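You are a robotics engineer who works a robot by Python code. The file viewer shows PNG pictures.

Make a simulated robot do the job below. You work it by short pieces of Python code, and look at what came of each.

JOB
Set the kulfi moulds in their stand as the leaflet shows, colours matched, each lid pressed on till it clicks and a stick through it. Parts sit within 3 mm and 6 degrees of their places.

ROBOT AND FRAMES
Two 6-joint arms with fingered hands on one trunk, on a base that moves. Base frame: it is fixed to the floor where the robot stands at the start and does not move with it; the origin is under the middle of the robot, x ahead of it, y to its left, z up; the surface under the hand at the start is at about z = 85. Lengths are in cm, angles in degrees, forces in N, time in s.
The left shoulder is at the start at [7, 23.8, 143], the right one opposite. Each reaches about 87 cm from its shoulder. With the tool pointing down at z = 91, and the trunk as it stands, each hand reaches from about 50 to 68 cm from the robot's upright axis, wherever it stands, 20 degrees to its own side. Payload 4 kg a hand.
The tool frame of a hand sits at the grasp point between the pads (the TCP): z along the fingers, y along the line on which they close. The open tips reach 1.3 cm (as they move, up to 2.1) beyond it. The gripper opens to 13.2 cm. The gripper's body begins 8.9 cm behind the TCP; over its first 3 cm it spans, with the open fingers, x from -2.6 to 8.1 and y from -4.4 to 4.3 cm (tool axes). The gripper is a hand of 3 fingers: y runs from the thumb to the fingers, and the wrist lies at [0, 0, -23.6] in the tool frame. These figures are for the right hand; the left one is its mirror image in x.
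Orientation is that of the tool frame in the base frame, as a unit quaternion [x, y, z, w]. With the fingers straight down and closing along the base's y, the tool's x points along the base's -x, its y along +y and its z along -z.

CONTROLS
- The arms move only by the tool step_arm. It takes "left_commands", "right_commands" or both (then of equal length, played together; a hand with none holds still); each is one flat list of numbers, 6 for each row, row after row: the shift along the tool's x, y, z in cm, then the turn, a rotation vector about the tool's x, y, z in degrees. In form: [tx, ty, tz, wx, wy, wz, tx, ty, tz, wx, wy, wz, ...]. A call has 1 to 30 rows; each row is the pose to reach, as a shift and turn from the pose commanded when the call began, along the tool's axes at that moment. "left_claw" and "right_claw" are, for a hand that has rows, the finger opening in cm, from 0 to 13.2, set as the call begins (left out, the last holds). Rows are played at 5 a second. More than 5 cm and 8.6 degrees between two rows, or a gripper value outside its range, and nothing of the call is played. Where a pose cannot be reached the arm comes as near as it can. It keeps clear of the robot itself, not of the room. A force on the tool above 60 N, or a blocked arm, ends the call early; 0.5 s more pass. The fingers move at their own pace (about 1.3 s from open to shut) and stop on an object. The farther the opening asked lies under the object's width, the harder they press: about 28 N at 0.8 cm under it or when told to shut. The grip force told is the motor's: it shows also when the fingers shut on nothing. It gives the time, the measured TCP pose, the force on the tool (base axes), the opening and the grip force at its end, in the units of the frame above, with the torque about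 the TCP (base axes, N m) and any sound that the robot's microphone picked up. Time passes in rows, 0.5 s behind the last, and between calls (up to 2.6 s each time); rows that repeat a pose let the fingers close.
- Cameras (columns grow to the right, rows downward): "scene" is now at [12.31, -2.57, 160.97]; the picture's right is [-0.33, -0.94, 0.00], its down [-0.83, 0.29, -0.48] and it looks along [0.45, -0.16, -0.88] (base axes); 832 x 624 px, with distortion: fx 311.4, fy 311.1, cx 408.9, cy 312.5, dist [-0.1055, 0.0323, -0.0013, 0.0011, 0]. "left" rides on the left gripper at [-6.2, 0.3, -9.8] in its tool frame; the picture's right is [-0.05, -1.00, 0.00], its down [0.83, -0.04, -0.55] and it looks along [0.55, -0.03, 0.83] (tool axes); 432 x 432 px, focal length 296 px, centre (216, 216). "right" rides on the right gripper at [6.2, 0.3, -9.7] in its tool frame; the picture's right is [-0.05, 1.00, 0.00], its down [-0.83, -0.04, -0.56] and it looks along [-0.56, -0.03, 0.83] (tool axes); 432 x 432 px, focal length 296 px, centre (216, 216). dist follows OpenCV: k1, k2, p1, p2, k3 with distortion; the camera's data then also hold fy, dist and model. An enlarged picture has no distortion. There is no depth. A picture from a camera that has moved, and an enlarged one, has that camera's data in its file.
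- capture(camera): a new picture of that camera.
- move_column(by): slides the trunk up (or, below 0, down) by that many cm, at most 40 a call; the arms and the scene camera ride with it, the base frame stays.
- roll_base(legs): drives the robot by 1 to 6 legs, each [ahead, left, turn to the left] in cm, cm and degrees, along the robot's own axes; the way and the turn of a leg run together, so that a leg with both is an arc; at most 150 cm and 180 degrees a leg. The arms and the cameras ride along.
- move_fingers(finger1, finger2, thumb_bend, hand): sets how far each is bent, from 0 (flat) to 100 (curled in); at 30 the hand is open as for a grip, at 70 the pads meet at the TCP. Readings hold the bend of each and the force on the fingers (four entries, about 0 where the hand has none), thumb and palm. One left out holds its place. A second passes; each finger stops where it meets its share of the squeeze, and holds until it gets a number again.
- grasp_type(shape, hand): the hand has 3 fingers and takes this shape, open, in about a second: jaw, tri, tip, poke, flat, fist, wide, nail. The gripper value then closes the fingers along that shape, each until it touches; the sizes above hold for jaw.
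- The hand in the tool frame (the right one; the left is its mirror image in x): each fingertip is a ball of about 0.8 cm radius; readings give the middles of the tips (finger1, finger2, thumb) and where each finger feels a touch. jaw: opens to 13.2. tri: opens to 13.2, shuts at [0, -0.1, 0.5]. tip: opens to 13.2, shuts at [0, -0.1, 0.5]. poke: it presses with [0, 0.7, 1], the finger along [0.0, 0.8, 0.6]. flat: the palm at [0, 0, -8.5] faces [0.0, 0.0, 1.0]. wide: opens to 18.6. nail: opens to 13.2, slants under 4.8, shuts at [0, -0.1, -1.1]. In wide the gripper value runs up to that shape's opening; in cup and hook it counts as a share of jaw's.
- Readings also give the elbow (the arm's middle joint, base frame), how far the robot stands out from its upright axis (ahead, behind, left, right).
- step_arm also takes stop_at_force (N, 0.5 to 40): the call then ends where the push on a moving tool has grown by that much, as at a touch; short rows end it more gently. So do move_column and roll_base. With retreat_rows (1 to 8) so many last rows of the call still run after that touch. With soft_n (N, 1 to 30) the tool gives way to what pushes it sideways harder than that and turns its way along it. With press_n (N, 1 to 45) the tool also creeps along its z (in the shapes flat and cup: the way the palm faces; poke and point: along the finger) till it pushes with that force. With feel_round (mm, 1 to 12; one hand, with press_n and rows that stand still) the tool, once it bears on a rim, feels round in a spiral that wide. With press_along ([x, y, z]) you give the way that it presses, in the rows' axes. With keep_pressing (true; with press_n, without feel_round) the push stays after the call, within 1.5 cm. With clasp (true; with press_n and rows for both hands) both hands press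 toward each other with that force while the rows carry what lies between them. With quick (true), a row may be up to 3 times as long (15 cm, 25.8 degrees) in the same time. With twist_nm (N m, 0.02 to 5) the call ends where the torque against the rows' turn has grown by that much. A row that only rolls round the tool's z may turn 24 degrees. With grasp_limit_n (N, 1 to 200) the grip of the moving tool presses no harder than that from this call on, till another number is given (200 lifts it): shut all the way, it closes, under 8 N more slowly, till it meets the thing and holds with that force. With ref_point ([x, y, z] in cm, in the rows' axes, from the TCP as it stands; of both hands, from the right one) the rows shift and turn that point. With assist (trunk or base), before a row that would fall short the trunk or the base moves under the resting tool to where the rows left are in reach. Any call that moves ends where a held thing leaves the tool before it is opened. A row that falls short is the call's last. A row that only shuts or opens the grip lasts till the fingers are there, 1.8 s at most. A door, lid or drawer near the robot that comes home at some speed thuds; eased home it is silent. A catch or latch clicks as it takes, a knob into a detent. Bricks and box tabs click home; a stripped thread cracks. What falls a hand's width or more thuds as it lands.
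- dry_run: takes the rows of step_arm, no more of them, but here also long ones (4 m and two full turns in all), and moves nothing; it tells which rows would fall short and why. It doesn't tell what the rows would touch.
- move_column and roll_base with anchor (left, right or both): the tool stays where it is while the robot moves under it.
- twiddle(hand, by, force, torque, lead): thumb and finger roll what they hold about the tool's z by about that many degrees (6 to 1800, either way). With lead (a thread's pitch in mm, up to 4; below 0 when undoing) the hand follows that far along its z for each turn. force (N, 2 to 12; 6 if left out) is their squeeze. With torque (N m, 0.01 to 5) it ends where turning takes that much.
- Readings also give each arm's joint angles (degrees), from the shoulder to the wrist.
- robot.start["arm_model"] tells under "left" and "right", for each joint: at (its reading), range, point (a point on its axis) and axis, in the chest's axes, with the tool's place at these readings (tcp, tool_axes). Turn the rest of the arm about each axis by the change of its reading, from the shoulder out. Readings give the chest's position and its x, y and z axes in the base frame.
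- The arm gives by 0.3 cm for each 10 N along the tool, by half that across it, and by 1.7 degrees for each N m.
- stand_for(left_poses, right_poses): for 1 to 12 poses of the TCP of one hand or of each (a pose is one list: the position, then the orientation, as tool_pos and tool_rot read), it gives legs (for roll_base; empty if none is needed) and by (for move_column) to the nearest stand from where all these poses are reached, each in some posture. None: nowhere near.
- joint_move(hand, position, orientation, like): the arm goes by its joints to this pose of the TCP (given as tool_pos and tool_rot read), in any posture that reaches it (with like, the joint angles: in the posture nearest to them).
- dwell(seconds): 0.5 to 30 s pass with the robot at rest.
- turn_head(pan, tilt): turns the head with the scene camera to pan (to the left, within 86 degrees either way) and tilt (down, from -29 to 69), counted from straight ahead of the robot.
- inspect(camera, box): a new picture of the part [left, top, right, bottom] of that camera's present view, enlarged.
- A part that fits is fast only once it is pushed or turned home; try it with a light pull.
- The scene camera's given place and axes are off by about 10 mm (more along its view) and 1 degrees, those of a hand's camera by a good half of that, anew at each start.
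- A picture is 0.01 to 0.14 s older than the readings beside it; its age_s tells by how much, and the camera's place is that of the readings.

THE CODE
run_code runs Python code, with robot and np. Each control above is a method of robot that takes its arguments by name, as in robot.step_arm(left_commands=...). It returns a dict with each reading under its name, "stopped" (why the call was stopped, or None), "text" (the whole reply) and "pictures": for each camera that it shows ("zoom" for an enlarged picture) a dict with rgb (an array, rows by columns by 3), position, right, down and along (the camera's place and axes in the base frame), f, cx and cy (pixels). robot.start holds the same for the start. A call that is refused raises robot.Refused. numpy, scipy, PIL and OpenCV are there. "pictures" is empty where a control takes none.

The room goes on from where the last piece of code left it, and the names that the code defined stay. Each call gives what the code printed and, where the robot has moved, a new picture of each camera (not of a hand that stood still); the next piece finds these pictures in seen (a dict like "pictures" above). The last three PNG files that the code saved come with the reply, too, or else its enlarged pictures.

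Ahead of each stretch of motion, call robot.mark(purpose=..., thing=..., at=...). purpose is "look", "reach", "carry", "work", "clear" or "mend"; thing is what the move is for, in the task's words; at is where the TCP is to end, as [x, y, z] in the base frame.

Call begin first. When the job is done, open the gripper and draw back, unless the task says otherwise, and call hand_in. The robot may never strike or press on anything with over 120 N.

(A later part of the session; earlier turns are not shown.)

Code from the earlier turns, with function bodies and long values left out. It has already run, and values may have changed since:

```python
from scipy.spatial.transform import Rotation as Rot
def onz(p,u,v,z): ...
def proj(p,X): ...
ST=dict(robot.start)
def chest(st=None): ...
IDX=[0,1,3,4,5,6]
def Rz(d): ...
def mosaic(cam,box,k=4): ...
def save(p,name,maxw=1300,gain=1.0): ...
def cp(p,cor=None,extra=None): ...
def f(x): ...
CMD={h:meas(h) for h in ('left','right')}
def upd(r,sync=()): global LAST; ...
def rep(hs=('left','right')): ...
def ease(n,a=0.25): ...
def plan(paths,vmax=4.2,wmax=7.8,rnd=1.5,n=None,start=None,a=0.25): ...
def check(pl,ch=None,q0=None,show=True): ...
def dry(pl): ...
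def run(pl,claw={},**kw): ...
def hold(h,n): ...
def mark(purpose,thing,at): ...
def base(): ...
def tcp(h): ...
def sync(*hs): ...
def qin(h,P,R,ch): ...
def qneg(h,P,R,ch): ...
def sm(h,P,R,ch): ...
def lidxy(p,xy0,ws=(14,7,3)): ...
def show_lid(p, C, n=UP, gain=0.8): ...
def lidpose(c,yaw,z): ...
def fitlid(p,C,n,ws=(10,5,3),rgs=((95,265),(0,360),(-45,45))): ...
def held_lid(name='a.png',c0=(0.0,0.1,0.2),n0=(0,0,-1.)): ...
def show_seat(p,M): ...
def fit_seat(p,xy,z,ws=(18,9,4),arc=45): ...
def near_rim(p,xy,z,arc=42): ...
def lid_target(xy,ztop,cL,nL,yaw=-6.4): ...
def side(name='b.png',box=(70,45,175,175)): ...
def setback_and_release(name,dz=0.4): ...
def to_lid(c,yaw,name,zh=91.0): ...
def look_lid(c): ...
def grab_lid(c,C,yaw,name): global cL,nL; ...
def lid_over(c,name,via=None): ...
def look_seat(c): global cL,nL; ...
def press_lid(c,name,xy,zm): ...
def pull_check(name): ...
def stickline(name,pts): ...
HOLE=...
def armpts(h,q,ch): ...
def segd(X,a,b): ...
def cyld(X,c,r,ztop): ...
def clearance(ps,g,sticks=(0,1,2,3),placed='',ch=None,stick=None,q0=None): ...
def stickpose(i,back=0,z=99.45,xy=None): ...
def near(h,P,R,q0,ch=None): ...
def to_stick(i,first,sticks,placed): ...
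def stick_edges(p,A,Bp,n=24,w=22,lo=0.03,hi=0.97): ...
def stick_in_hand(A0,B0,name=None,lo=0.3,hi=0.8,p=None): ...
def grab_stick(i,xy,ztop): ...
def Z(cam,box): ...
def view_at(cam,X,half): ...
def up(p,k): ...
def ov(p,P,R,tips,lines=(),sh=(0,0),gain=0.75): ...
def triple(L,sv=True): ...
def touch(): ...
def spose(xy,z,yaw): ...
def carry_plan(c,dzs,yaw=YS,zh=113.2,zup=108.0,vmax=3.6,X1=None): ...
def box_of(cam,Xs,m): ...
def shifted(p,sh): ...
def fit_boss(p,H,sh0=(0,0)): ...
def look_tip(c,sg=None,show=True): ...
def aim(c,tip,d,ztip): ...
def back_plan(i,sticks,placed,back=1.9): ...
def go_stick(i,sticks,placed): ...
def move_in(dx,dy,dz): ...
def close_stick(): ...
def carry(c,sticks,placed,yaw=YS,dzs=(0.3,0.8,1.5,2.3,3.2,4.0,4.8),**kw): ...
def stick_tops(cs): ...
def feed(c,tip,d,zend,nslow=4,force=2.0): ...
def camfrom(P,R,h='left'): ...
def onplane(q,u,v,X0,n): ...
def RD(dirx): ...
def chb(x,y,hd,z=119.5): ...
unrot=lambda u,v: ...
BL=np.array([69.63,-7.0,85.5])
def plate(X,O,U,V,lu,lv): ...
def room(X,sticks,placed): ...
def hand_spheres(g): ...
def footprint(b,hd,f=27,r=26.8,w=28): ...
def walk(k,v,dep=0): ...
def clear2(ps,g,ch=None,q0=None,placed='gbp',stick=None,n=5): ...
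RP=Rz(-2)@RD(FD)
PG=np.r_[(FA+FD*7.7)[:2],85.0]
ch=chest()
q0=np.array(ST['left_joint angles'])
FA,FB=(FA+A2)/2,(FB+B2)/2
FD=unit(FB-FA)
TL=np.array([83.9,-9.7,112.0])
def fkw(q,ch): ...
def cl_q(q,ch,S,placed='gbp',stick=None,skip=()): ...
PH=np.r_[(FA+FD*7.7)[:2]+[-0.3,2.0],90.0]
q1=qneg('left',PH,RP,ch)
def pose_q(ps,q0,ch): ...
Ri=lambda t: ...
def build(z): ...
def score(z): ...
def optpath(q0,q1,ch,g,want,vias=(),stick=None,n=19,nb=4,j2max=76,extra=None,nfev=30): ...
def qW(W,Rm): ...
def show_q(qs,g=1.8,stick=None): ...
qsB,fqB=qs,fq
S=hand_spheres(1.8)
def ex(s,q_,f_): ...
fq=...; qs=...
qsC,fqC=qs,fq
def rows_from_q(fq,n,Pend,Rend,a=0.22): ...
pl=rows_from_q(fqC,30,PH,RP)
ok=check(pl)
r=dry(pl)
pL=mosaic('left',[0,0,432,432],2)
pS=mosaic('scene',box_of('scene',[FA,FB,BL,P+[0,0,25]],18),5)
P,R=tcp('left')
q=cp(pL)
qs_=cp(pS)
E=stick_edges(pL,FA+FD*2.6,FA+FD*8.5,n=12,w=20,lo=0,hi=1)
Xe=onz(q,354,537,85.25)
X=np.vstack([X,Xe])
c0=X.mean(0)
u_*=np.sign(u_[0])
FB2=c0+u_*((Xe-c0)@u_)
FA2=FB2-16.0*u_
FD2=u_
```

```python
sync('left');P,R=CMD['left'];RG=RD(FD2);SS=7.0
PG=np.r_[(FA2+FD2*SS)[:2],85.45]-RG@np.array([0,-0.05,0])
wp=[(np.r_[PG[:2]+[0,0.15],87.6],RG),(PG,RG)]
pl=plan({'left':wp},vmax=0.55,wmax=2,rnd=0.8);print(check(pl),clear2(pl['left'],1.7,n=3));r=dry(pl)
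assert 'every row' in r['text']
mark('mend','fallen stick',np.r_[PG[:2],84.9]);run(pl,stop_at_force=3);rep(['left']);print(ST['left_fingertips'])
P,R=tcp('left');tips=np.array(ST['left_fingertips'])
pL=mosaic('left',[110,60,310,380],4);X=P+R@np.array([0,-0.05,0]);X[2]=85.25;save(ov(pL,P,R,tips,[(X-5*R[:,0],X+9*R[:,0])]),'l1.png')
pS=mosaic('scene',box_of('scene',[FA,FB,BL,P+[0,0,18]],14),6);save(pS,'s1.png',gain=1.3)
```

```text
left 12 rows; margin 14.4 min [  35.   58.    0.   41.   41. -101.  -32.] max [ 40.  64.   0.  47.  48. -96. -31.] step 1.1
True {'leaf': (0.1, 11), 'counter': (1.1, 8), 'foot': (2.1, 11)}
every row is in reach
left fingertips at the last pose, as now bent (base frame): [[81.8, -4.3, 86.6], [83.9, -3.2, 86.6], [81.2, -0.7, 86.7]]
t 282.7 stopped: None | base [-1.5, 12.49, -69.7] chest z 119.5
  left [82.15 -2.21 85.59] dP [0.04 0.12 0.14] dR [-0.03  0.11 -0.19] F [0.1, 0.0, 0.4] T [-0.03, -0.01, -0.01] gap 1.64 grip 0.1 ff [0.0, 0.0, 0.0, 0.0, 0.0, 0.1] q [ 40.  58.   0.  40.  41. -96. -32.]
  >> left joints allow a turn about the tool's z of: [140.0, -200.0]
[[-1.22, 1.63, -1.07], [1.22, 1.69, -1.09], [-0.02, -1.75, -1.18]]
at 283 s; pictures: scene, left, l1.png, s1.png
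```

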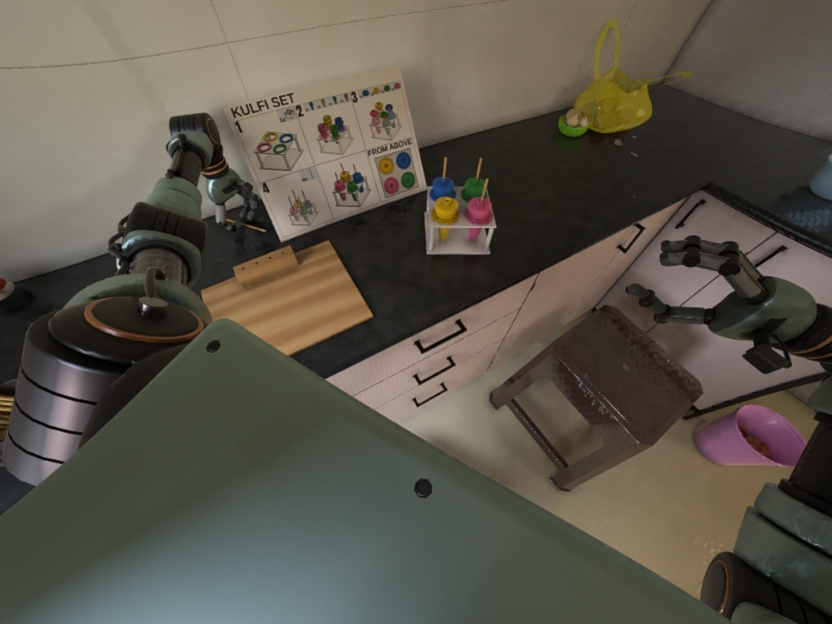

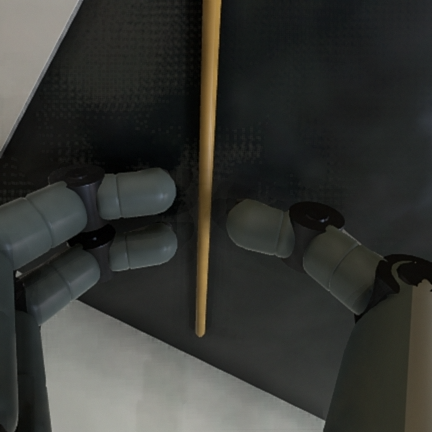

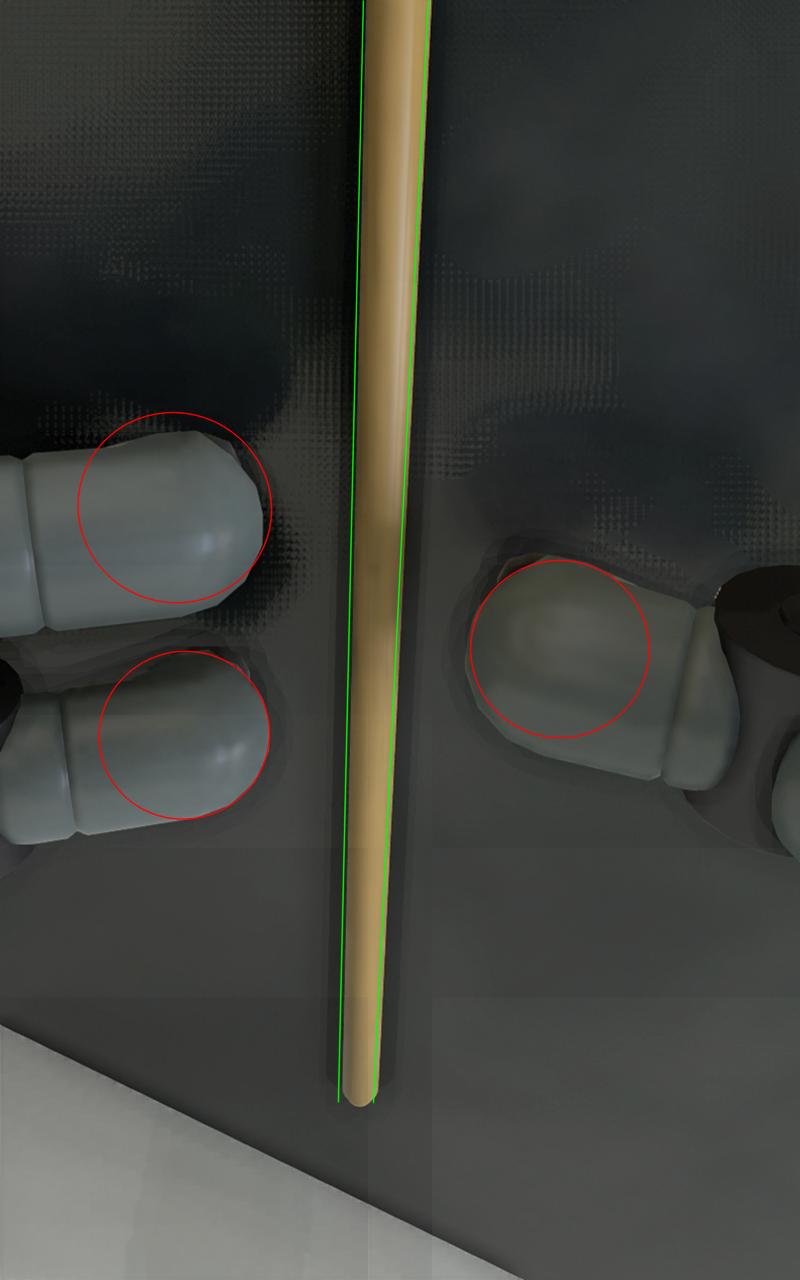

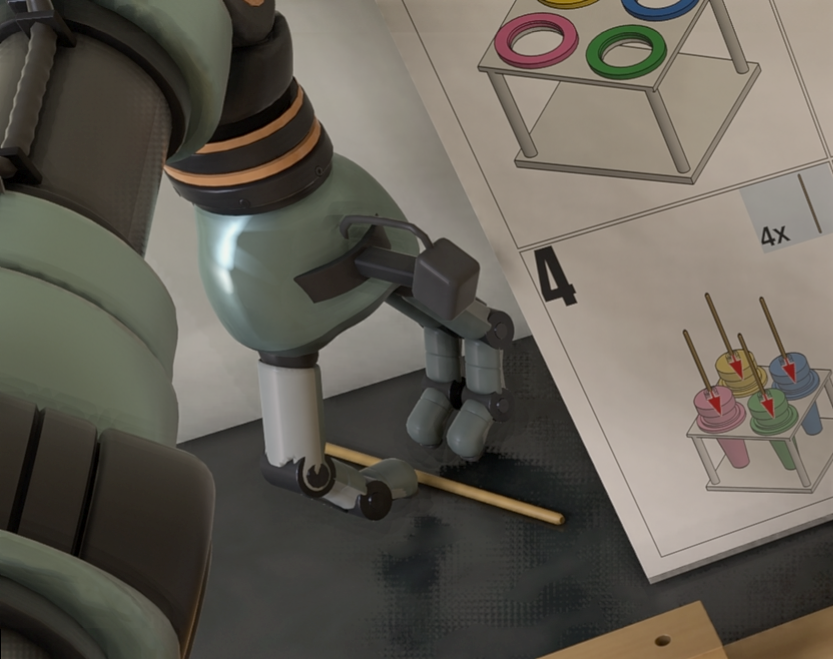

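```python
sync('left');mark('mend','fallen stick',np.r_[CMD['left'][0][:2],84.9])
run(hold('left',7),press_n=3);rep(['left']);print(ST['left_fingertips'],ST['left_touch'],ST['left_mean force']);print(LAST['text'][-400:] if False else '')
P,R=tcp('left');tips=np.array(ST['left_fingertips'])
pL=mosaic('left',[110,60,310,380],4);X=P+R@np.array([0,-0.05,0]);X[2]=85.25;save(ov(pL,P,R,tips,[(X-5*R[:,0],X+9*R[:,0])]),'l1.png')
pS=view_at('scene',P,22);save(pS,'s1.png',gain=1.4)
```

```text
t 284.6 stopped: None | base [-1.5, 12.49, -69.7] chest z 119.5
  left [81.98 -2.28 84.68] dP [0. 0. 0.] dR [0. 0. 0.] F [-0.4, -0.5, 1.0] T [0.01, -0.04, -0.05] gap 1.66 grip 0.0 ff [0.2, 0.4, 0.0, 0.1, 0.6, 0.0] q [ 40.  58.   0.  39.  41. -95. -33.]
  >> left joints allow a turn about the tool's z of: [140.0, -200.0]
[[-1.22, 1.63, -1.07], [1.22, 1.69, -1.09], [-0.02, -1.75, -1.18]] [None, [1.18, 1.68, -0.25], [-0.06, -1.75, -0.31]] [0.11, -0.24, 0.37]
at 285 s; pictures: scene, left, l1.png, s1.png
```

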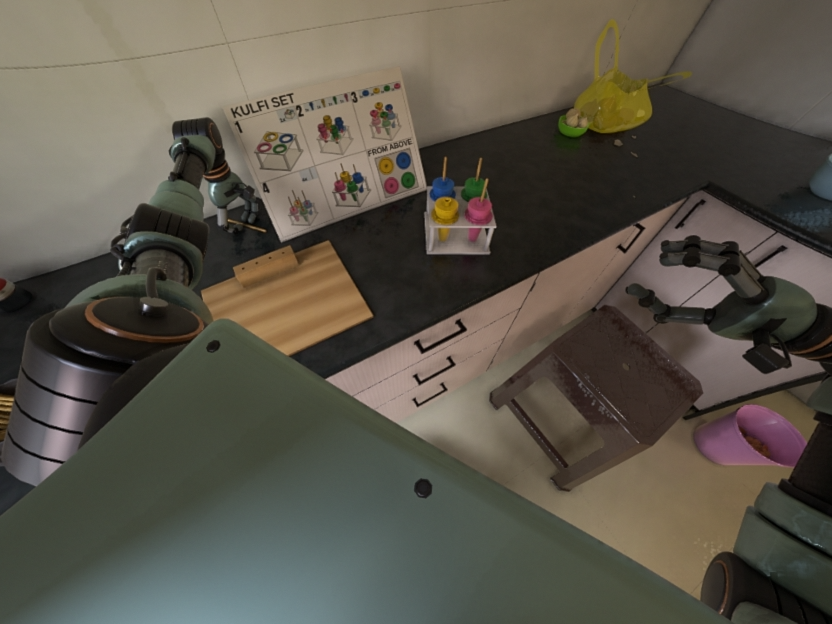

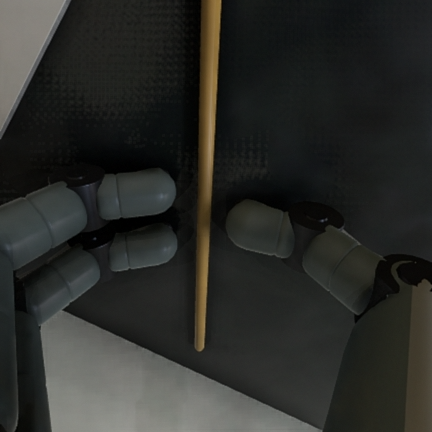

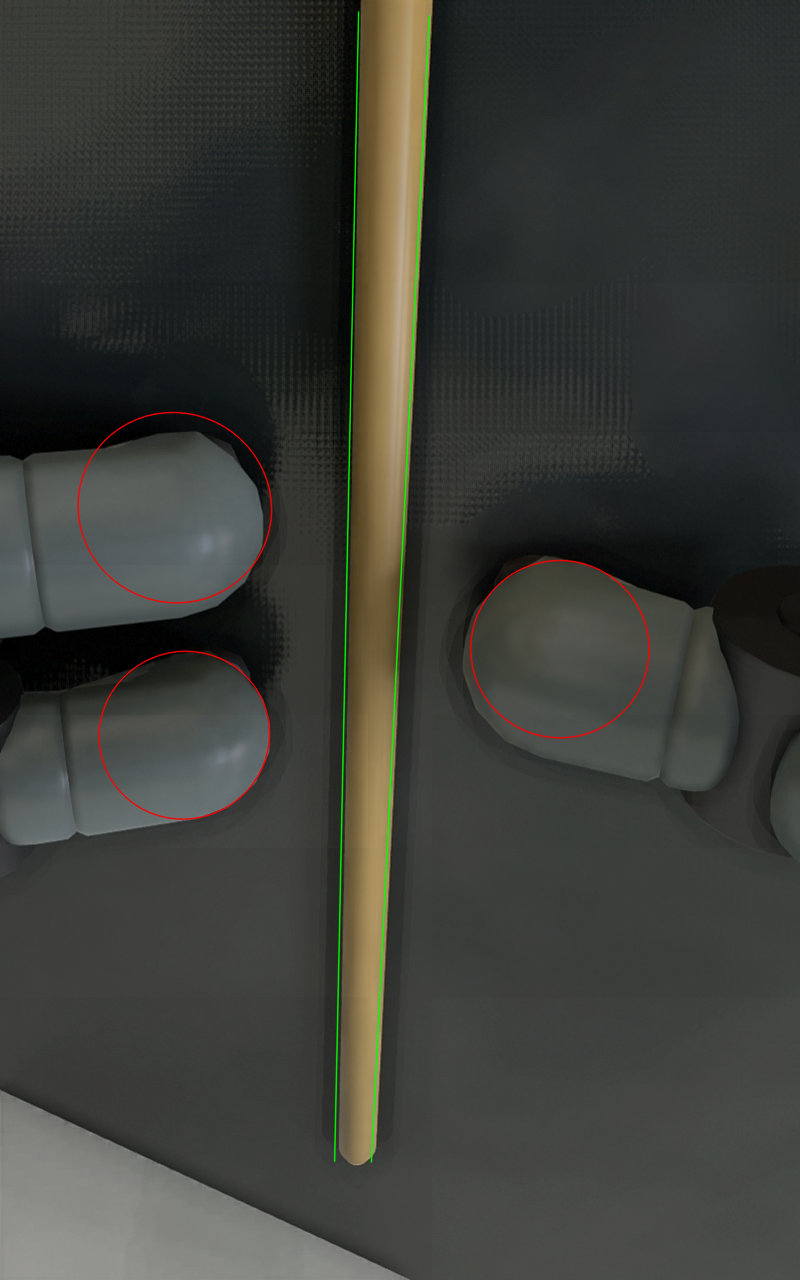

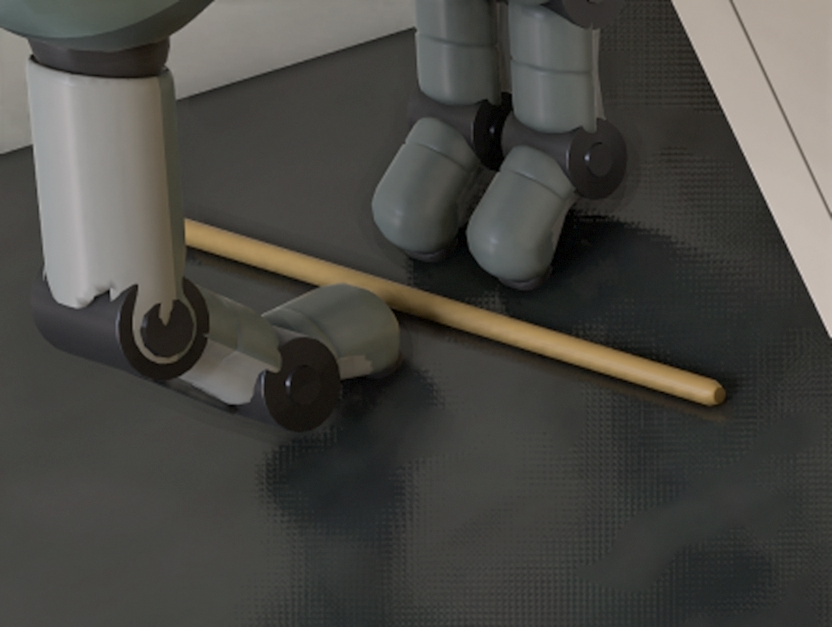

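```python
run(hold('left',5),press_n=3);rep(['left']);print(ST['left_fingertips'],ST['left_touch'],ST['left_mean force'])
run(hold('left',6),{'left':0},press_n=3,grasp_limit_n=5);rep(['left']);print(ST['left_fingertips'],ST['left_touch'],ST['left_mean force'],ST['left_bend'])
P,R=tcp('left');tips=np.array(ST['left_fingertips'])
pL=mosaic('left',[110,60,310,380],4);X=P+R@np.array([0,-0.05,0]);X[2]=85.25;save(ov(pL,P,R,tips,[(X-5*R[:,0],X+9*R[:,0])]),'l1.png')
pS=view_at('scene',P,22);save(pS,'s1.png',gain=1.4)
```

```text
t 285.9 stopped: None | base [-1.5, 12.48, -69.7] chest z 119.48
  left [81.96 -2.24 84.65] dP [0. 0. 0.] dR [0. 0. 0.] F [-0.2, -1.4, 2.1] T [-0.01, -0.02, 0.02] gap 1.86 grip 0.1 ff [0.3, 1.1, 0.0, 0.1, 1.3, 0.0] q [ 40.  58.   0.  39.  41. -94. -33.]
  >> left joints allow a turn about the tool's z of: [140.0, -200.0]
[[-1.22, 1.63, -1.07], [1.22, 1.69, -1.09], [-0.02, -1.75, -1.18]] [[-1.13, 1.73, -0.22], [1.22, 1.68, -0.28], [-0.01, -1.89, -0.28]] [0.22, -0.49, 2.71]
t 287.4 stopped: None | base [-1.5, 12.49, -69.6] chest z 119.48
  left [81.99 -2.2  84.58] dP [0. 0. 0.] dR [0. 0. 0.] F [-0.1, 1.4, 2.5] T [0.02, 0.02, -0.01] gap 0.15 grip 5.1 ff [1.3, 2.3, 0.1, 0.0, 4.2, 0.0] q [ 40.  58.   0.  39.  40. -94. -33.]
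  >> left joints allow a turn about the tool's z of: [140.0, -200.0]
[[-1.21, 0.68, -1.21], [1.26, 0.63, -1.23], [0.02, -1.0, -1.27]] [[-1.2, 0.05, -0.72], [1.09, 0.1, -0.69], [0.01, -0.42, -0.72]] [-0.24, 0.11, 2.96] [75.0, 75.0, 89.0]
at 287 s; pictures: scene, left, l1.png, s1.png
```

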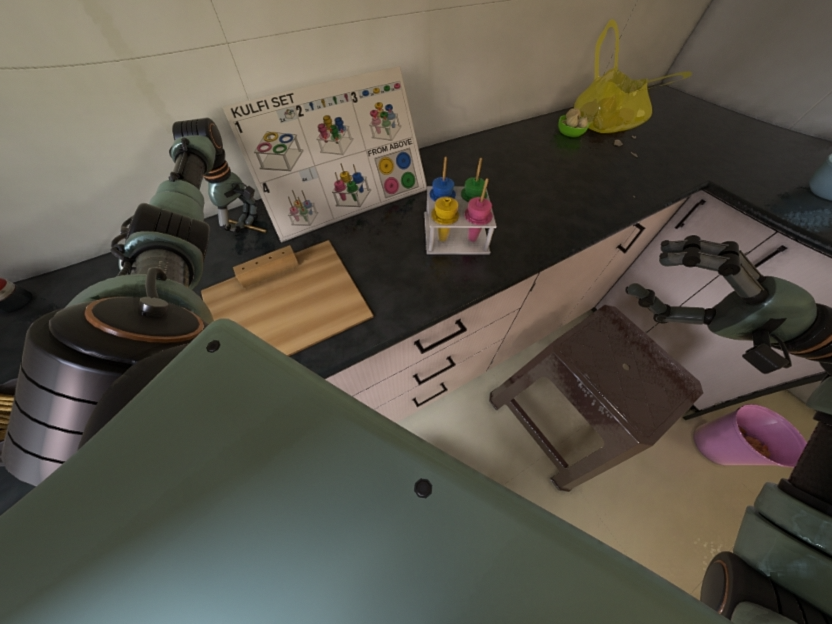

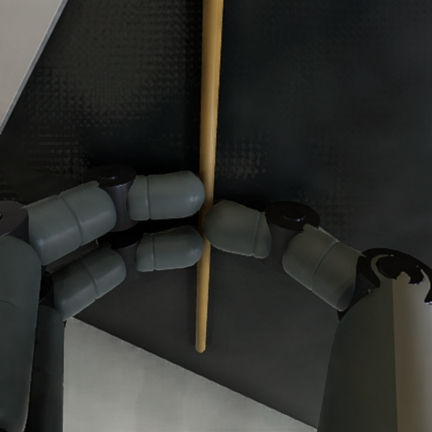

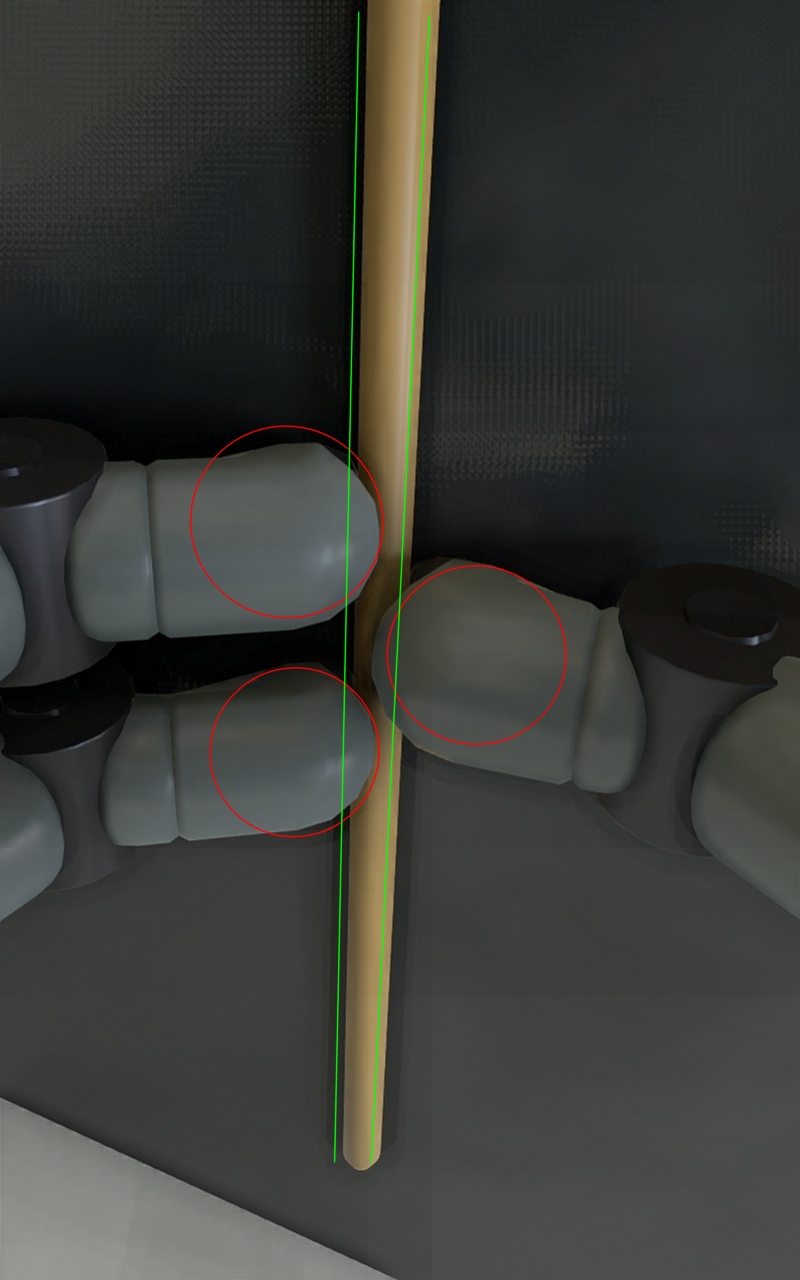

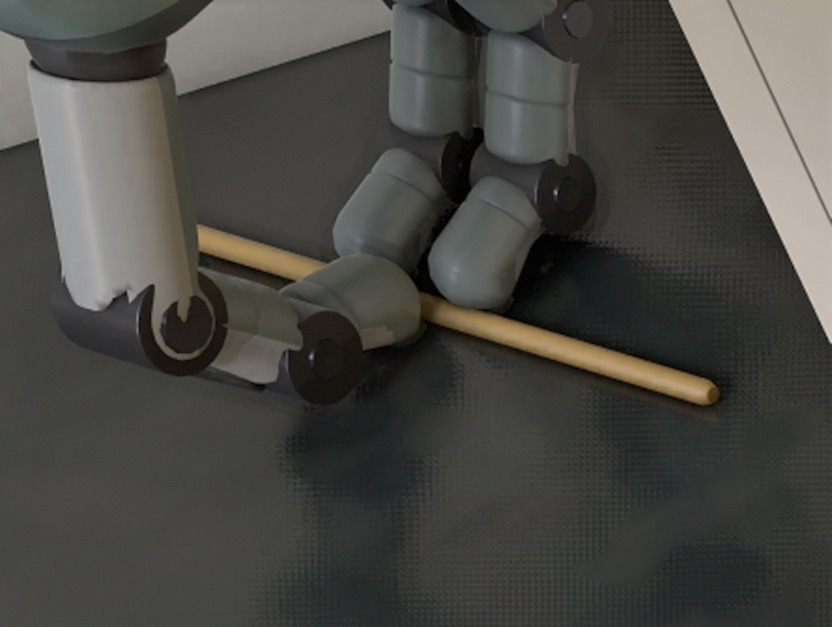

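```python
sync('left');P,R=CMD['left']
ps=[(P+np.array([0,0,dz]),R) for dz in (0.5,1.2,1.8)]
mark('mend','fallen stick',ps[-1][0]);run({'left':ps});rep(['left']);touch()
P,R=tcp('left');tips=np.array(ST['left_fingertips'])
pL=mosaic('left',[110,60,310,380],4);X=P+R@np.array([0,-0.1,-0.65]);save(ov(pL,P,R,tips,[(X-5*R[:,0],X+9*R[:,0])]),'l1.png')
pS=view_at('scene',P,22);save(pS,'s1.png',gain=1.4)
```

```text
t 288.3 stopped: None | base [-1.5, 12.48, -69.7] chest z 119.48
  left [81.95 -2.2  86.46] dP [-0.09  0.12  0.01] dR [-0.15  0.   -0.04] F [-0.3, 0.1, 0.4] T [0.0, -0.02, 0.03] gap 0.07 grip 4.4 ff [1.6, 2.3, 0.0, 0.1, 3.5, 0.0] q [ 40.  59.   0.  41.  41. -97. -32.]
  >> left joints allow a turn about the tool's z of: [140.0, -200.0]
tips [[-1.21, 0.68, -1.21], [1.21, 0.76, -1.15], [-0.01, -0.87, -1.37]] touch [[-1.24, 0.1, -0.59], [0.98, 0.18, -0.66], [0.08, -0.32, -0.57]]
angles out [47. 40. 55.] dist [0.85 0.79 0.97]
at 288 s; pictures: scene, left, l1.png, s1.png
```

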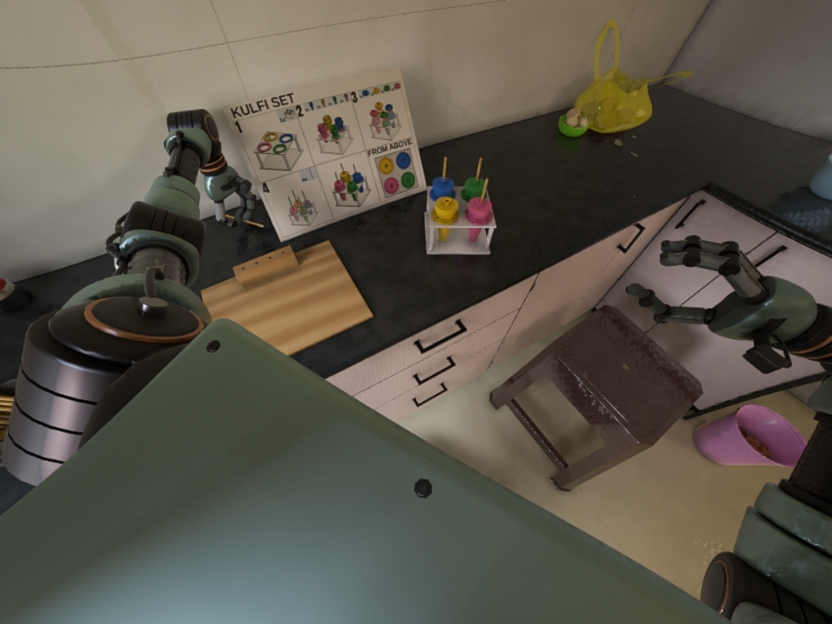

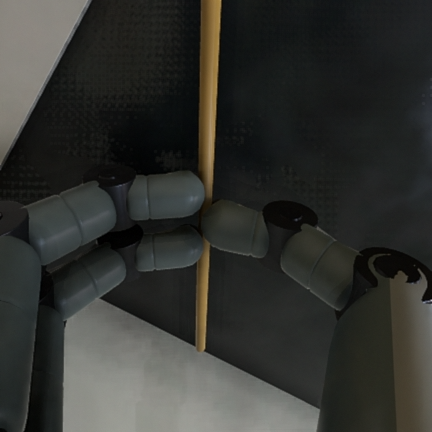

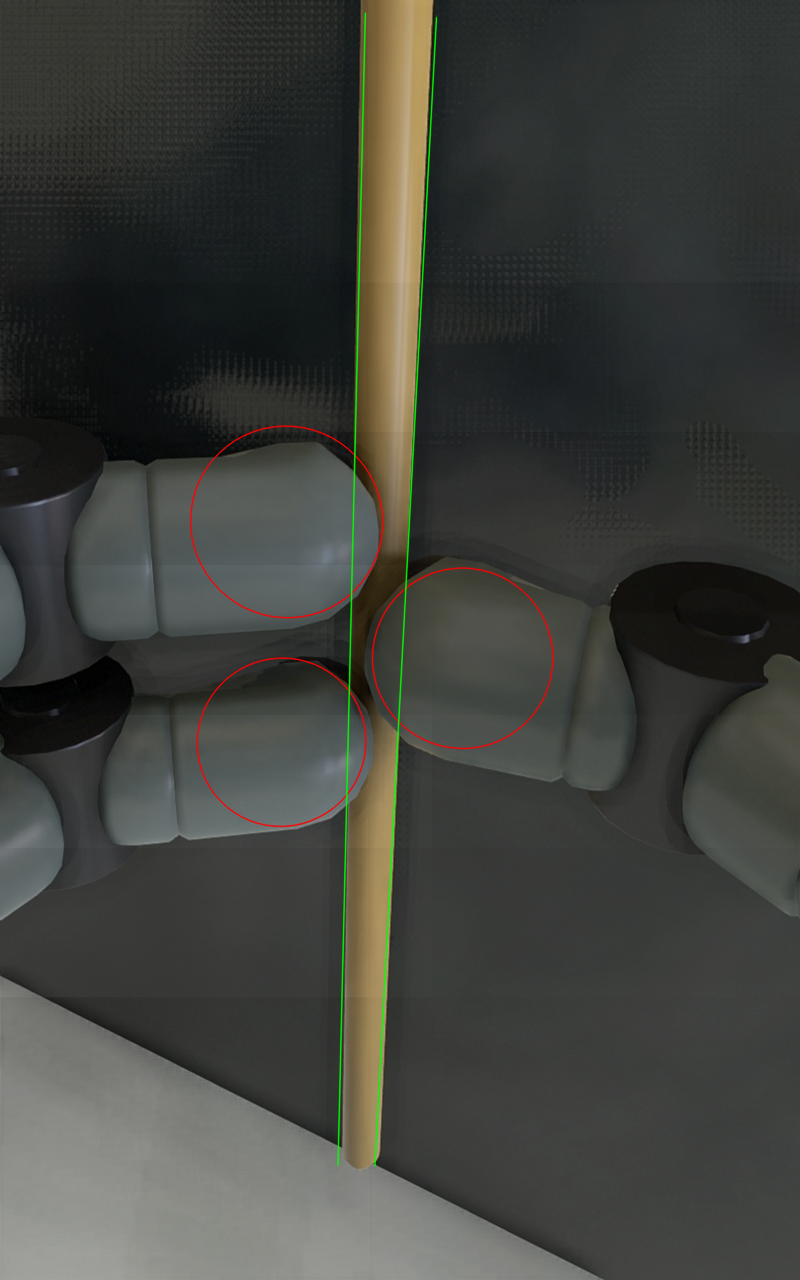

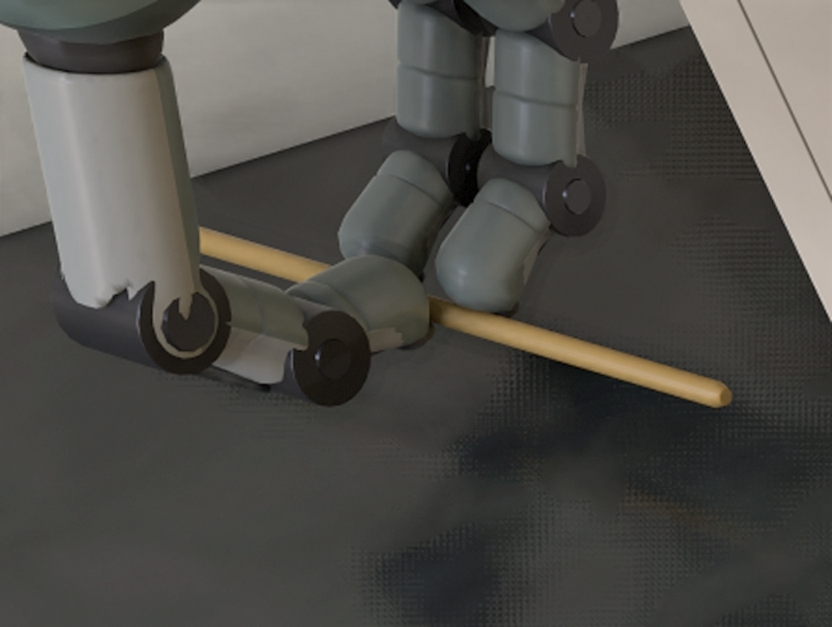

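```python
SG=np.array([0,-0.1,-0.62]);STL=(SG+[-7.1,0,0],SG+[9.1,0,0])
sync('left');ch=chest();q0=np.array(ST['left_joint angles'])
PY,RY=spose(HOLE['y'],108.1,-92);q1=qneg('left',PY,RY,ch);print(q0,np.round(q1),np.round(qneg('left',*spose(HOLE['y'],100.3,-92),ch)))
print(clear2([spose(HOLE['y'],z,-92) for z in (108,104,100.3)],1.8,q0=q1))
S=hand_spheres(0.2)
def ex(s,q_,f_):
    c=cl_q(q_,ch,S,stick=STL);return [0.3*max(0,q_[4]-115),5*max(0,np.interp(s,[0,0.12],[1.2,2.9])-c['leaf']),1.0*max(0,q_[1]-79),3*max(0,np.interp(s,[0.85,1],[3,1.2])-c['lidy'])]
qs,fq=optpath(q0,q1,ch,0.2,lambda s:np.interp(s,[0,0.12,0.85,1],[1.2,3,3.0,1.2]),vias=[(0.1,qsC[26]),(0.27,qsC[21]),(0.42,qsC[17]),(0.55,qsC[13]),(0.7,qsC[9])],j2max=79,extra=ex,n=29,nfev=25,stick=STL,nb=4)
show_q(qs,0.2,STL);qsD,fqD=qs,fq
```

```text
[ 40.   58.7   0.   40.9  41.3 -96.8 -31.9] [  9.  32.   0. 119.  48. -33.  83.] [  3.  27.   0. 112.  59. -25.  63.]
{'counter': (-1.5, 2), 'lidy': (0.9, 2), 'lidb': (3.1, 2), 'stand': (4.2, 2), 'stb': (4.6, 2)}
[ 40  59   0  41  41 -97 -32] [82.1 -2.1 86.3] [-0. -0. -1.] [ 0.87  0.49 -0.  ] leaf 0.3
[ 37  62   0  43  46 -98 -27] [82.2 -0.5 87.4] [-0.01 -0.02 -1.  ] [ 0.83  0.55 -0.02] counter 1.7
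[ 34  65   0  45  51 -99 -22] [82.   0.8 88.6] [-0.03 -0.02 -1.  ] [ 0.79  0.62 -0.04] counter 2.7
[  31   68    0   47   56 -100  -17] [81.6  2.  89.6] [-0.04 -0.03 -1.  ] [ 0.74  0.68 -0.05] counter 3.6
[  27   70    0   49   61 -101  -11] [81.   2.8 90.5] [-0.07 -0.03 -1.  ] [ 0.68  0.73 -0.07] wall 4.0
[  24   72    0   51   66 -102   -5] [80.1  3.4 91.1] [-0.1  -0.03 -0.99] [ 0.61  0.79 -0.08] wall 4.3
[  21   74    0   53   70 -103    2] [79.   3.8 91.5] [-0.13 -0.02 -0.99] [ 0.53  0.84 -0.09] wall 4.7
[  18   76    0   55   74 -104    9] [77.7  3.8 91.7] [-0.17 -0.01 -0.99] [ 0.45  0.89 -0.09] leaf 4.5
[  15   77    0   57   78 -105   16] [76.1  3.6 91.9] [-0.21 -0.   -0.98] [ 0.37  0.92 -0.08] leaf 4.1
[  12   78    0   60   82 -106   24] [74.4  3.2 92. ] [-0.24  0.01 -0.97] [ 0.3   0.95 -0.06] leaf 3.6
[  10   78    0   63   85 -107   31] [72.6  2.4 92.2] [-0.28  0.03 -0.96] [ 0.25  0.97 -0.04] leaf 3.4
[   9   79    0   67   87 -108   37] [70.7  1.4 92.5] [-0.3   0.05 -0.95] [ 0.21  0.98 -0.02] block 3.3
[   8   79    0   72   89 -108   42] [68.8  0.2 92.9] [-0.31  0.06 -0.95] [ 0.2   0.98 -0.  ] block 3.0
[   8   79    0   77   90 -108   47] [66.9 -1.3 93.3] [-0.3   0.07 -0.95] [0.21 0.98 0.01] leaf 2.9
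[   8   79    0   82   91 -107   51] [65.1 -3.1 93.9] [-0.28  0.07 -0.96] [ 0.23  0.97 -0.  ] leaf 2.9
[   9   79    0   87   91 -106   54] [63.4 -5.2 94.5] [-0.25  0.04 -0.97] [ 0.26  0.97 -0.03] leaf 4.3
[  10   78    0   92   90 -103   57] [61.8 -7.7 95.1] [-0.2  -0.01 -0.98] [ 0.29  0.95 -0.07] block 4.9
[  11   77    0   97   88 -100   59] [ 60.4 -10.5  95.7] [-0.15 -0.09 -0.98] [ 0.33  0.94 -0.13] block 5.0
[ 13  75   0 102  85 -95  61] [ 58.9 -13.7  96.5] [-0.11 -0.19 -0.98] [ 0.36  0.91 -0.21] block 5.0
[ 14  73   0 106  83 -90  63] [ 57.5 -17.2  97.5] [-0.07 -0.31 -0.95] [ 0.39  0.87 -0.31] block 5.3
[ 15  70   0 109  79 -84  65] [ 56.  -20.8  98.7] [-0.05 -0.44 -0.9 ] [ 0.41  0.81 -0.42] block 7.6
[ 15  67   0 112  75 -78  67] [ 54.4 -24.4 100.1] [-0.04 -0.58 -0.82] [ 0.41  0.74 -0.54] counter 9.6
[ 16  63   0 114  72 -71  68] [ 52.8 -27.7 101.6] [-0.04 -0.7  -0.72] [ 0.4   0.65 -0.65] counter 10.0
[ 15  59   0 116  68 -64  71] [ 51.1 -30.6 103.2] [-0.05 -0.8  -0.6 ] [ 0.37  0.54 -0.75] lidy 8.9
[ 15  54   0 117  63 -57  73] [ 49.5 -33.  104.6] [-0.06 -0.88 -0.48] [ 0.33  0.43 -0.84] stand 6.6
[ 14  49   0 117  59 -51  75] [ 47.9 -35.  105.8] [-0.07 -0.93 -0.35] [ 0.26  0.32 -0.91] stand 4.4
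[ 12  44   0 118  55 -45  78] [ 46.5 -36.4 106.7] [-0.07 -0.97 -0.23] [ 0.18  0.21 -0.96] lidy 2.9
[ 11  38   0 118  52 -39  80] [ 45.3 -37.4 107.5] [-0.06 -0.99 -0.11] [ 0.09  0.1  -0.99] lidy 1.6
[  9  32   0 119  48 -33  83] [ 44.2 -38.  108.2] [-0.04 -1.    0.  ] [ 0. -0. -1.] counter 0.8
travel [ 46.  67.   0.  78.  93.  87. 114.]
at 288 s; pictures: none, as the robot has not moved
```

```python
b_=base()
for dz in (0,5,10):
    c2=(ch[0]+[0,0,dz],ch[1])
    for yaw in (-70,-85,-100,-110,-120,-130):
        o=[]
        for z in (108.1,100.3):
            Ps=spose(HOLE['y'],z,yaw);q_=qneg('left',*Ps,c2)
            if q_ is None:o.append(None);continue
            a=armpts('left',q_,c2);o.append((np.round(q_[IDX]).astype(int).tolist(),np.round(a[2]).tolist()))
        print(dz,yaw,o,None if q_ is None else [(k_,v[0]) for k_,v in clear2([Ps],1.8,ch=c2,q0=q_,n=4).items()])
```

```text
0 -70 [([9, 6, 125, 2, -44, 95], [29.0, 8.0, 88.0]), ([1, 5, 118, 1, -29, 94], [27.0, 12.0, 88.0])] [('counter', 0.3), ('lidy', 0.9), ('lidp', 3.6), ('stand', 4.2)]
0 -85 [([9, 26, 122, 30, -37, 92], [39.0, 12.0, 91.0]), ([2, 21, 115, 37, -25, 78], [35.0, 15.0, 90.0])] [('counter', -2.8), ('lidy', 0.9), ('lidb', 3.5), ('stand', 4.2)]
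0 -100 [([11, 37, 114, 71, -32, 66], [44.0, 14.0, 95.0]), ([5, 31, 107, 83, -28, 44], [41.0, 15.0, 92.0])] [('counter', -0.1), ('lidy', 0.9), ('lidb', 2.6), ('stb', 4.0)]
0 -110 [([14, 39, 106, 95, -39, 45], [45.0, 13.0, 96.0]), ([9, 34, 99, 103, -38, 28], [42.0, 14.0, 94.0])] [('lidy', 0.9), ('counter', 1.1), ('lidb', 2.1), ('stb', 3.3)]
0 -120 [([20, 38, 97, 108, -51, 33], [46.0, 11.0, 97.0]), ([15, 34, 90, 111, -52, 20], [43.0, 11.0, 95.0])] [('lidy', 0.9), ('lidb', 1.7), ('counter', 2.0), ('stb', 2.6)]
0 -130 [([27, 36, 86, 113, -65, 27], [46.0, 7.0, 98.0]), ([23, 32, 79, 114, -67, 15], [44.0, 8.0, 96.0])] [('lidy', 0.9), ('lidb', 1.4), ('stb', 1.9), ('counter', 3.2)]
5 -70 [([3, 6, 121, 2, -35, 94], [28.0, 11.0, 93.0]), ([-2, 5, 112, 1, -20, 93], [26.0, 14.0, 92.0])] [('lidy', 0.9), ('lidp', 3.6), ('counter', 3.8), ('stand', 4.2)]
5 -85 [([4, 23, 118, 34, -29, 84], [37.0, 14.0, 95.0]), ([-1, 18, 109, 49, -19, 62], [34.0, 16.0, 94.0])] [('lidy', 0.9), ('counter', 1.7), ('lidb', 3.5), ('stand', 4.2)]
5 -100 [([7, 33, 110, 78, -29, 53], [42.0, 15.0, 98.0]), ([3, 27, 101, 93, -28, 27], [39.0, 15.0, 96.0])] [('lidy', 0.9), ('lidb', 2.6), ('counter', 3.7), ('stb', 4.0)]
5 -110 [([11, 36, 102, 100, -38, 34], [44.0, 14.0, 99.0]), ([7, 30, 93, 108, -40, 16], [41.0, 14.0, 97.0])] [('lidy', 0.9), ('lidb', 2.1), ('stb', 3.3), ('stand', 4.1)]
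5 -120 [([17, 36, 93, 110, -51, 24], [44.0, 11.0, 100.0]), ([14, 30, 84, 114, -54, 11], [42.0, 11.0, 98.0])] [('lidy', 0.9), ('lidb', 1.7), ('stb', 2.6), ('stand', 4.1)]
5 -130 [([24, 33, 82, 114, -66, 19], [45.0, 8.0, 101.0]), ([22, 29, 73, 115, -69, 7], [42.0, 8.0, 100.0])] [('lidy', 0.9), ('lidb', 1.4), ('stb', 1.9), ('stand', 4.1)]
10 -70 [([0, 5, 116, 1, -25, 94], [27.0, 13.0, 98.0]), ([-4, 4, 105, 1, -11, 92], [26.0, 14.0, 97.0])] [('lidy', 0.9), ('lidp', 3.6), ('stand', 4.2), ('stp', 4.2)]
10 -85 [([0, 20, 113, 41, -23, 72], [35.0, 15.0, 99.0]), ([-2, 16, 101, 71, -15, 35], [32.0, 16.0, 99.0])] [('lidy', 0.9), ('lidb', 3.5), ('stand', 4.2), ('lidp', 4.4)]
10 -100 [([4, 30, 105, 87, -28, 37], [40.0, 15.0, 102.0]), ([2, 24, 94, 104, -30, 11], [37.0, 15.0, 100.0])] [('lidy', 0.9), ('lidb', 2.6), ('stb', 4.0), ('stand', 4.2)]
10 -110 [([8, 32, 97, 105, -39, 23], [42.0, 14.0, 103.0]), ([7, 26, 86, 113, -42, 5], [39.0, 13.0, 101.0])] [('lidy', 0.9), ('lidb', 2.1), ('stb', 3.3), ('stand', 4.1)]
10 -120 [([14, 32, 88, 112, -53, 16], [43.0, 11.0, 104.0]), ([14, 27, 76, 115, -57, 1], [40.0, 10.0, 102.0])] [('lidy', 0.9), ('lidb', 1.7), ('stb', 2.6), ('stand', 4.1)]
10 -130 [([22, 31, 77, 114, -68, 11], [43.0, 8.0, 105.0]), ([22, 26, 64, 115, -72, -2], [41.0, 7.0, 104.0])] [('lidy', 0.9), ('lidb', 1.4), ('stb', 1.9), ('stand', 4.1)]
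at 288 s; pictures: none, as the robot has not moved
```

```python
YY=-122
PY,RY=spose(HOLE['y'],108.2,YY);q1=qneg('left',PY,RY,ch);print(np.round(q1))
def ex(s,q_,f_):
    c=cl_q(q_,ch,S,stick=STL);return [0.3*max(0,q_[4]-118),5*max(0,np.interp(s,[0,0.12],[1.2,2.9])-c['leaf']),1.0*max(0,q_[1]-78.5),3*max(0,np.interp(s,[0.85,1],[3,1.3])-c['lidy'])]
qs,fq=optpath(q0,q1,ch,0.2,lambda s:np.interp(s,[0,0.12,0.85,1],[1.2,3,3.0,1.3]),vias=[(0.1,qsC[26]),(0.27,qsC[21]),(0.42,qsC[17]),(0.55,qsC[13]),(0.72,np.array([20,62,0,103,88,-80,27.]))],j2max=78.5,extra=ex,n=29,nfev=25,stick=STL,nb=4)
show_q(qs,0.2,STL);qsD,fqD=qs,fq
pl=rows_from_q(fqD,30,PY,RY);ok=check(pl);r=dry(pl);print(clear2(pl['left'],0.2,stick=STL,n=8))
```

```text
[ 21.  38.   0.  95. 109. -54.  32.]
[ 40  59   0  41  41 -97 -32] [82.1 -2.1 86.3] [-0. -0. -1.] [ 0.87  0.49 -0.  ] leaf 0.3
[ 38  61   0  43  44 -98 -29] [82.5 -0.5 87.4] [ 0.  0. -1.] [0.85 0.53 0.01] counter 1.7
[ 35  64   0  45  47 -99 -25] [82.6  1.1 88.4] [ 0.    0.01 -1.  ] [0.82 0.58 0.01] wall 2.5
[  32   66    0   46   51 -100  -22] [82.5  2.6 89.2] [-0.01  0.02 -1.  ] [0.78 0.62 0.01] wall 3.3
[  29   69    0   47   55 -101  -18] [82.   3.9 89.8] [-0.03  0.03 -1.  ] [ 0.74  0.67 -0.  ] wall 3.8
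[  26   71    0   48   59 -102  -14] [81.2  5.1 90. ] [-0.07  0.04 -1.  ] [ 0.7   0.72 -0.02] wall 4.0
[  22   73    0   49   64 -103   -9] [80.   5.9 90.1] [-0.11  0.04 -0.99] [ 0.64  0.76 -0.04] wall 4.2
[  19   74    0   51   70 -104   -4] [78.7  6.3 90.2] [-0.16  0.04 -0.99] [ 0.59  0.8  -0.07] counter 4.1
[  15   76    0   52   75 -105    0] [77.   6.2 90.4] [-0.22  0.03 -0.98] [ 0.55  0.83 -0.1 ] counter 4.0
[  12   77    0   55   81 -106    5] [75.2  5.6 90.7] [-0.27  0.02 -0.96] [ 0.51  0.85 -0.12] block 3.6
[  10   78    0   58   86 -107    9] [73.2  4.3 91.2] [-0.32  0.02 -0.95] [ 0.5   0.85 -0.15] block 3.0
[   9   79    0   62   90 -108   12] [71.   2.6 91.9] [-0.36  0.01 -0.93] [ 0.51  0.84 -0.19] block 3.0
[   8   79    0   67   94 -109   15] [68.5  0.6 92.7] [-0.39  0.01 -0.92] [ 0.54  0.81 -0.22] block 2.9
[   8   79    0   73   97 -109   17] [66.  -1.7 93.7] [-0.4   0.   -0.91] [ 0.59  0.77 -0.26] leaf 2.8
[   9   79    0   79   99 -108   19] [63.4 -4.1 94.8] [-0.4  -0.01 -0.91] [ 0.64  0.71 -0.29] block 3.0
[  11   78    0   85  100 -107   20] [61.  -6.6 96. ] [-0.39 -0.03 -0.92] [ 0.7   0.64 -0.32] block 3.5
[  12   77    0   90  100 -105   21] [58.6 -9.1 97.1] [-0.38 -0.08 -0.92] [ 0.75  0.56 -0.35] block 4.4
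[  14   75    0   95  100 -102   22] [ 56.5 -11.8  98.3] [-0.36 -0.15 -0.92] [ 0.78  0.49 -0.38] block 5.2
[ 16  74   0  99  99 -98  23] [ 54.7 -14.5  99.4] [-0.35 -0.23 -0.91] [ 0.8   0.43 -0.42] block 6.6
[ 18  71   0 101  99 -94  23] [ 53.1 -17.4 100.5] [-0.35 -0.32 -0.88] [ 0.8   0.37 -0.46] block 8.9
[ 20  69   0 102  98 -90  24] [ 51.7 -20.3 101.6] [-0.37 -0.42 -0.83] [ 0.79  0.33 -0.52] counter 11.2
[ 21  66   0 103  98 -85  26] [ 50.6 -23.1 102.7] [-0.4  -0.52 -0.76] [ 0.75  0.3  -0.59] holder 11.4
[ 21  63   0 102  99 -80  27] [ 49.6 -25.8 103.6] [-0.43 -0.6  -0.68] [ 0.69  0.26 -0.67] holder 11.5
[ 22  59   0 101  99 -75  28] [ 48.7 -28.3 104.5] [-0.46 -0.67 -0.58] [ 0.61  0.23 -0.76] stand 9.9
[ 22  55   0 100 101 -70  29] [ 47.8 -30.7 105.3] [-0.49 -0.73 -0.47] [ 0.52  0.19 -0.84] stand 7.2
[ 22  51   0  99 102 -66  30] [ 46.8 -32.8 106. ] [-0.52 -0.78 -0.35] [ 0.4   0.14 -0.9 ] stand 5.0
[ 22  47   0  97 104 -62  31] [ 45.8 -34.6 106.7] [-0.54 -0.81 -0.24] [ 0.28  0.09 -0.96] lidy 3.6
[ 22  42   0  96 107 -58  31] [ 44.8 -36.3 107.5] [-0.54 -0.83 -0.12] [ 0.14  0.05 -0.99] lidy 1.7
[ 21  38   0  95 109 -54  32] [ 43.9 -37.9 108.2] [-0.53 -0.85  0.  ] [ 0. -0. -1.] lidy 1.2
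travel [46. 61.  0. 70. 71. 67. 64.]
max step 3.9 7.6
left 30 rows; margin 5.8 min [   8.   38.    0.   41.   42. -109.  -31.] max [ 39.  79.   0. 103. 109. -54.  32.] step 8.8
every row is in reach
left fingertips at the last pose, as now bent (base frame): [[45.3, -37.4, 109.4], [45.2, -37.5, 107.0], [44.0, -36.5, 108.2]]
{'leaf': (0.7, 0), '*lidy': (1.1, 28), 'counter': (1.3, 0), '*wall': (1.8, 0), '*counter': (1.9, 1), 'block': (2.9, 9), '*block': (3.0, 11), '*foot': (3.1, 0)}
at 288 s; pictures: scene
```

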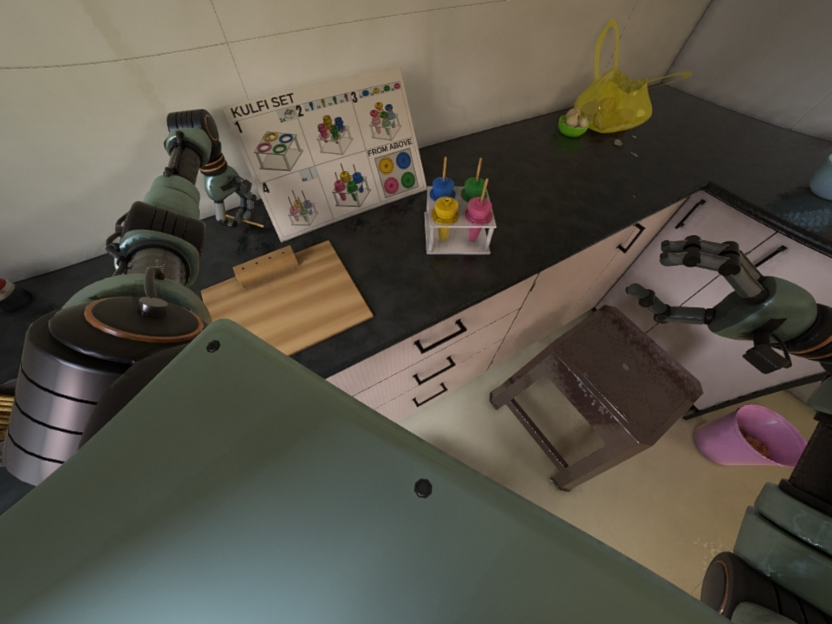

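```python
assert ok and 'every row' in r['text']
mark('carry','stick',spose(HOLE['y'],100.5,YY)[0]);run(pl);rep(['left']);touch();print(ST['left_elbow'])
LS=9.0+2.05
tip,d,Gp=look_tip('y')
pS=mosaic('scene',[400,110,520,260],6);save(pS,'s1.png',gain=1.2)
```

```text
t 295.0 stopped: None | base [-1.5, 12.49, -69.7] chest z 119.48
  left [ 44.1  -38.06 108.25] dP [ 0.19 -0.13  0.05] dR [-0.15  0.1   0.49] F [0.0, 0.4, -0.2] T [0.03, 0.04, 0.02] gap 0.0 grip 5.2 ff [1.8, 2.4, 0.0, 0.0, 3.6, 0.0] q [ 21.  38.   0.  95. 109. -53.  32.]
  >> left joints allow a turn about the tool's z of: [200.0, -140.0]
tips [[-1.21, 0.56, -1.08], [1.22, 0.52, -1.06], [-0.01, -0.99, -1.19]] touch [[-1.02, -0.02, -0.5], [1.1, -0.05, -0.56], [0.12, -0.47, -0.52]]
angles out [45. 41. 52.] dist [0.84 0.77 0.86]
[45.79, 9.94, 97.31]
shifts {'left': [-0.09, 0.13], 'scene': [0.04, 0.04], 'right': [-0.06, 0.33]} res [ 0.   -0.01  0.01] ends [ 0.16 -0.1 ]
tip - hole [ 0.   -0.2   1.51] grip - hole [ 0.12 -0.2 ] lean deg [ 0.76 -0.03] hang 9.16 grip in tool [ 0.   -0.21 -0.51]
at 295 s; pictures: scene, left, tip.png, s1.png
```

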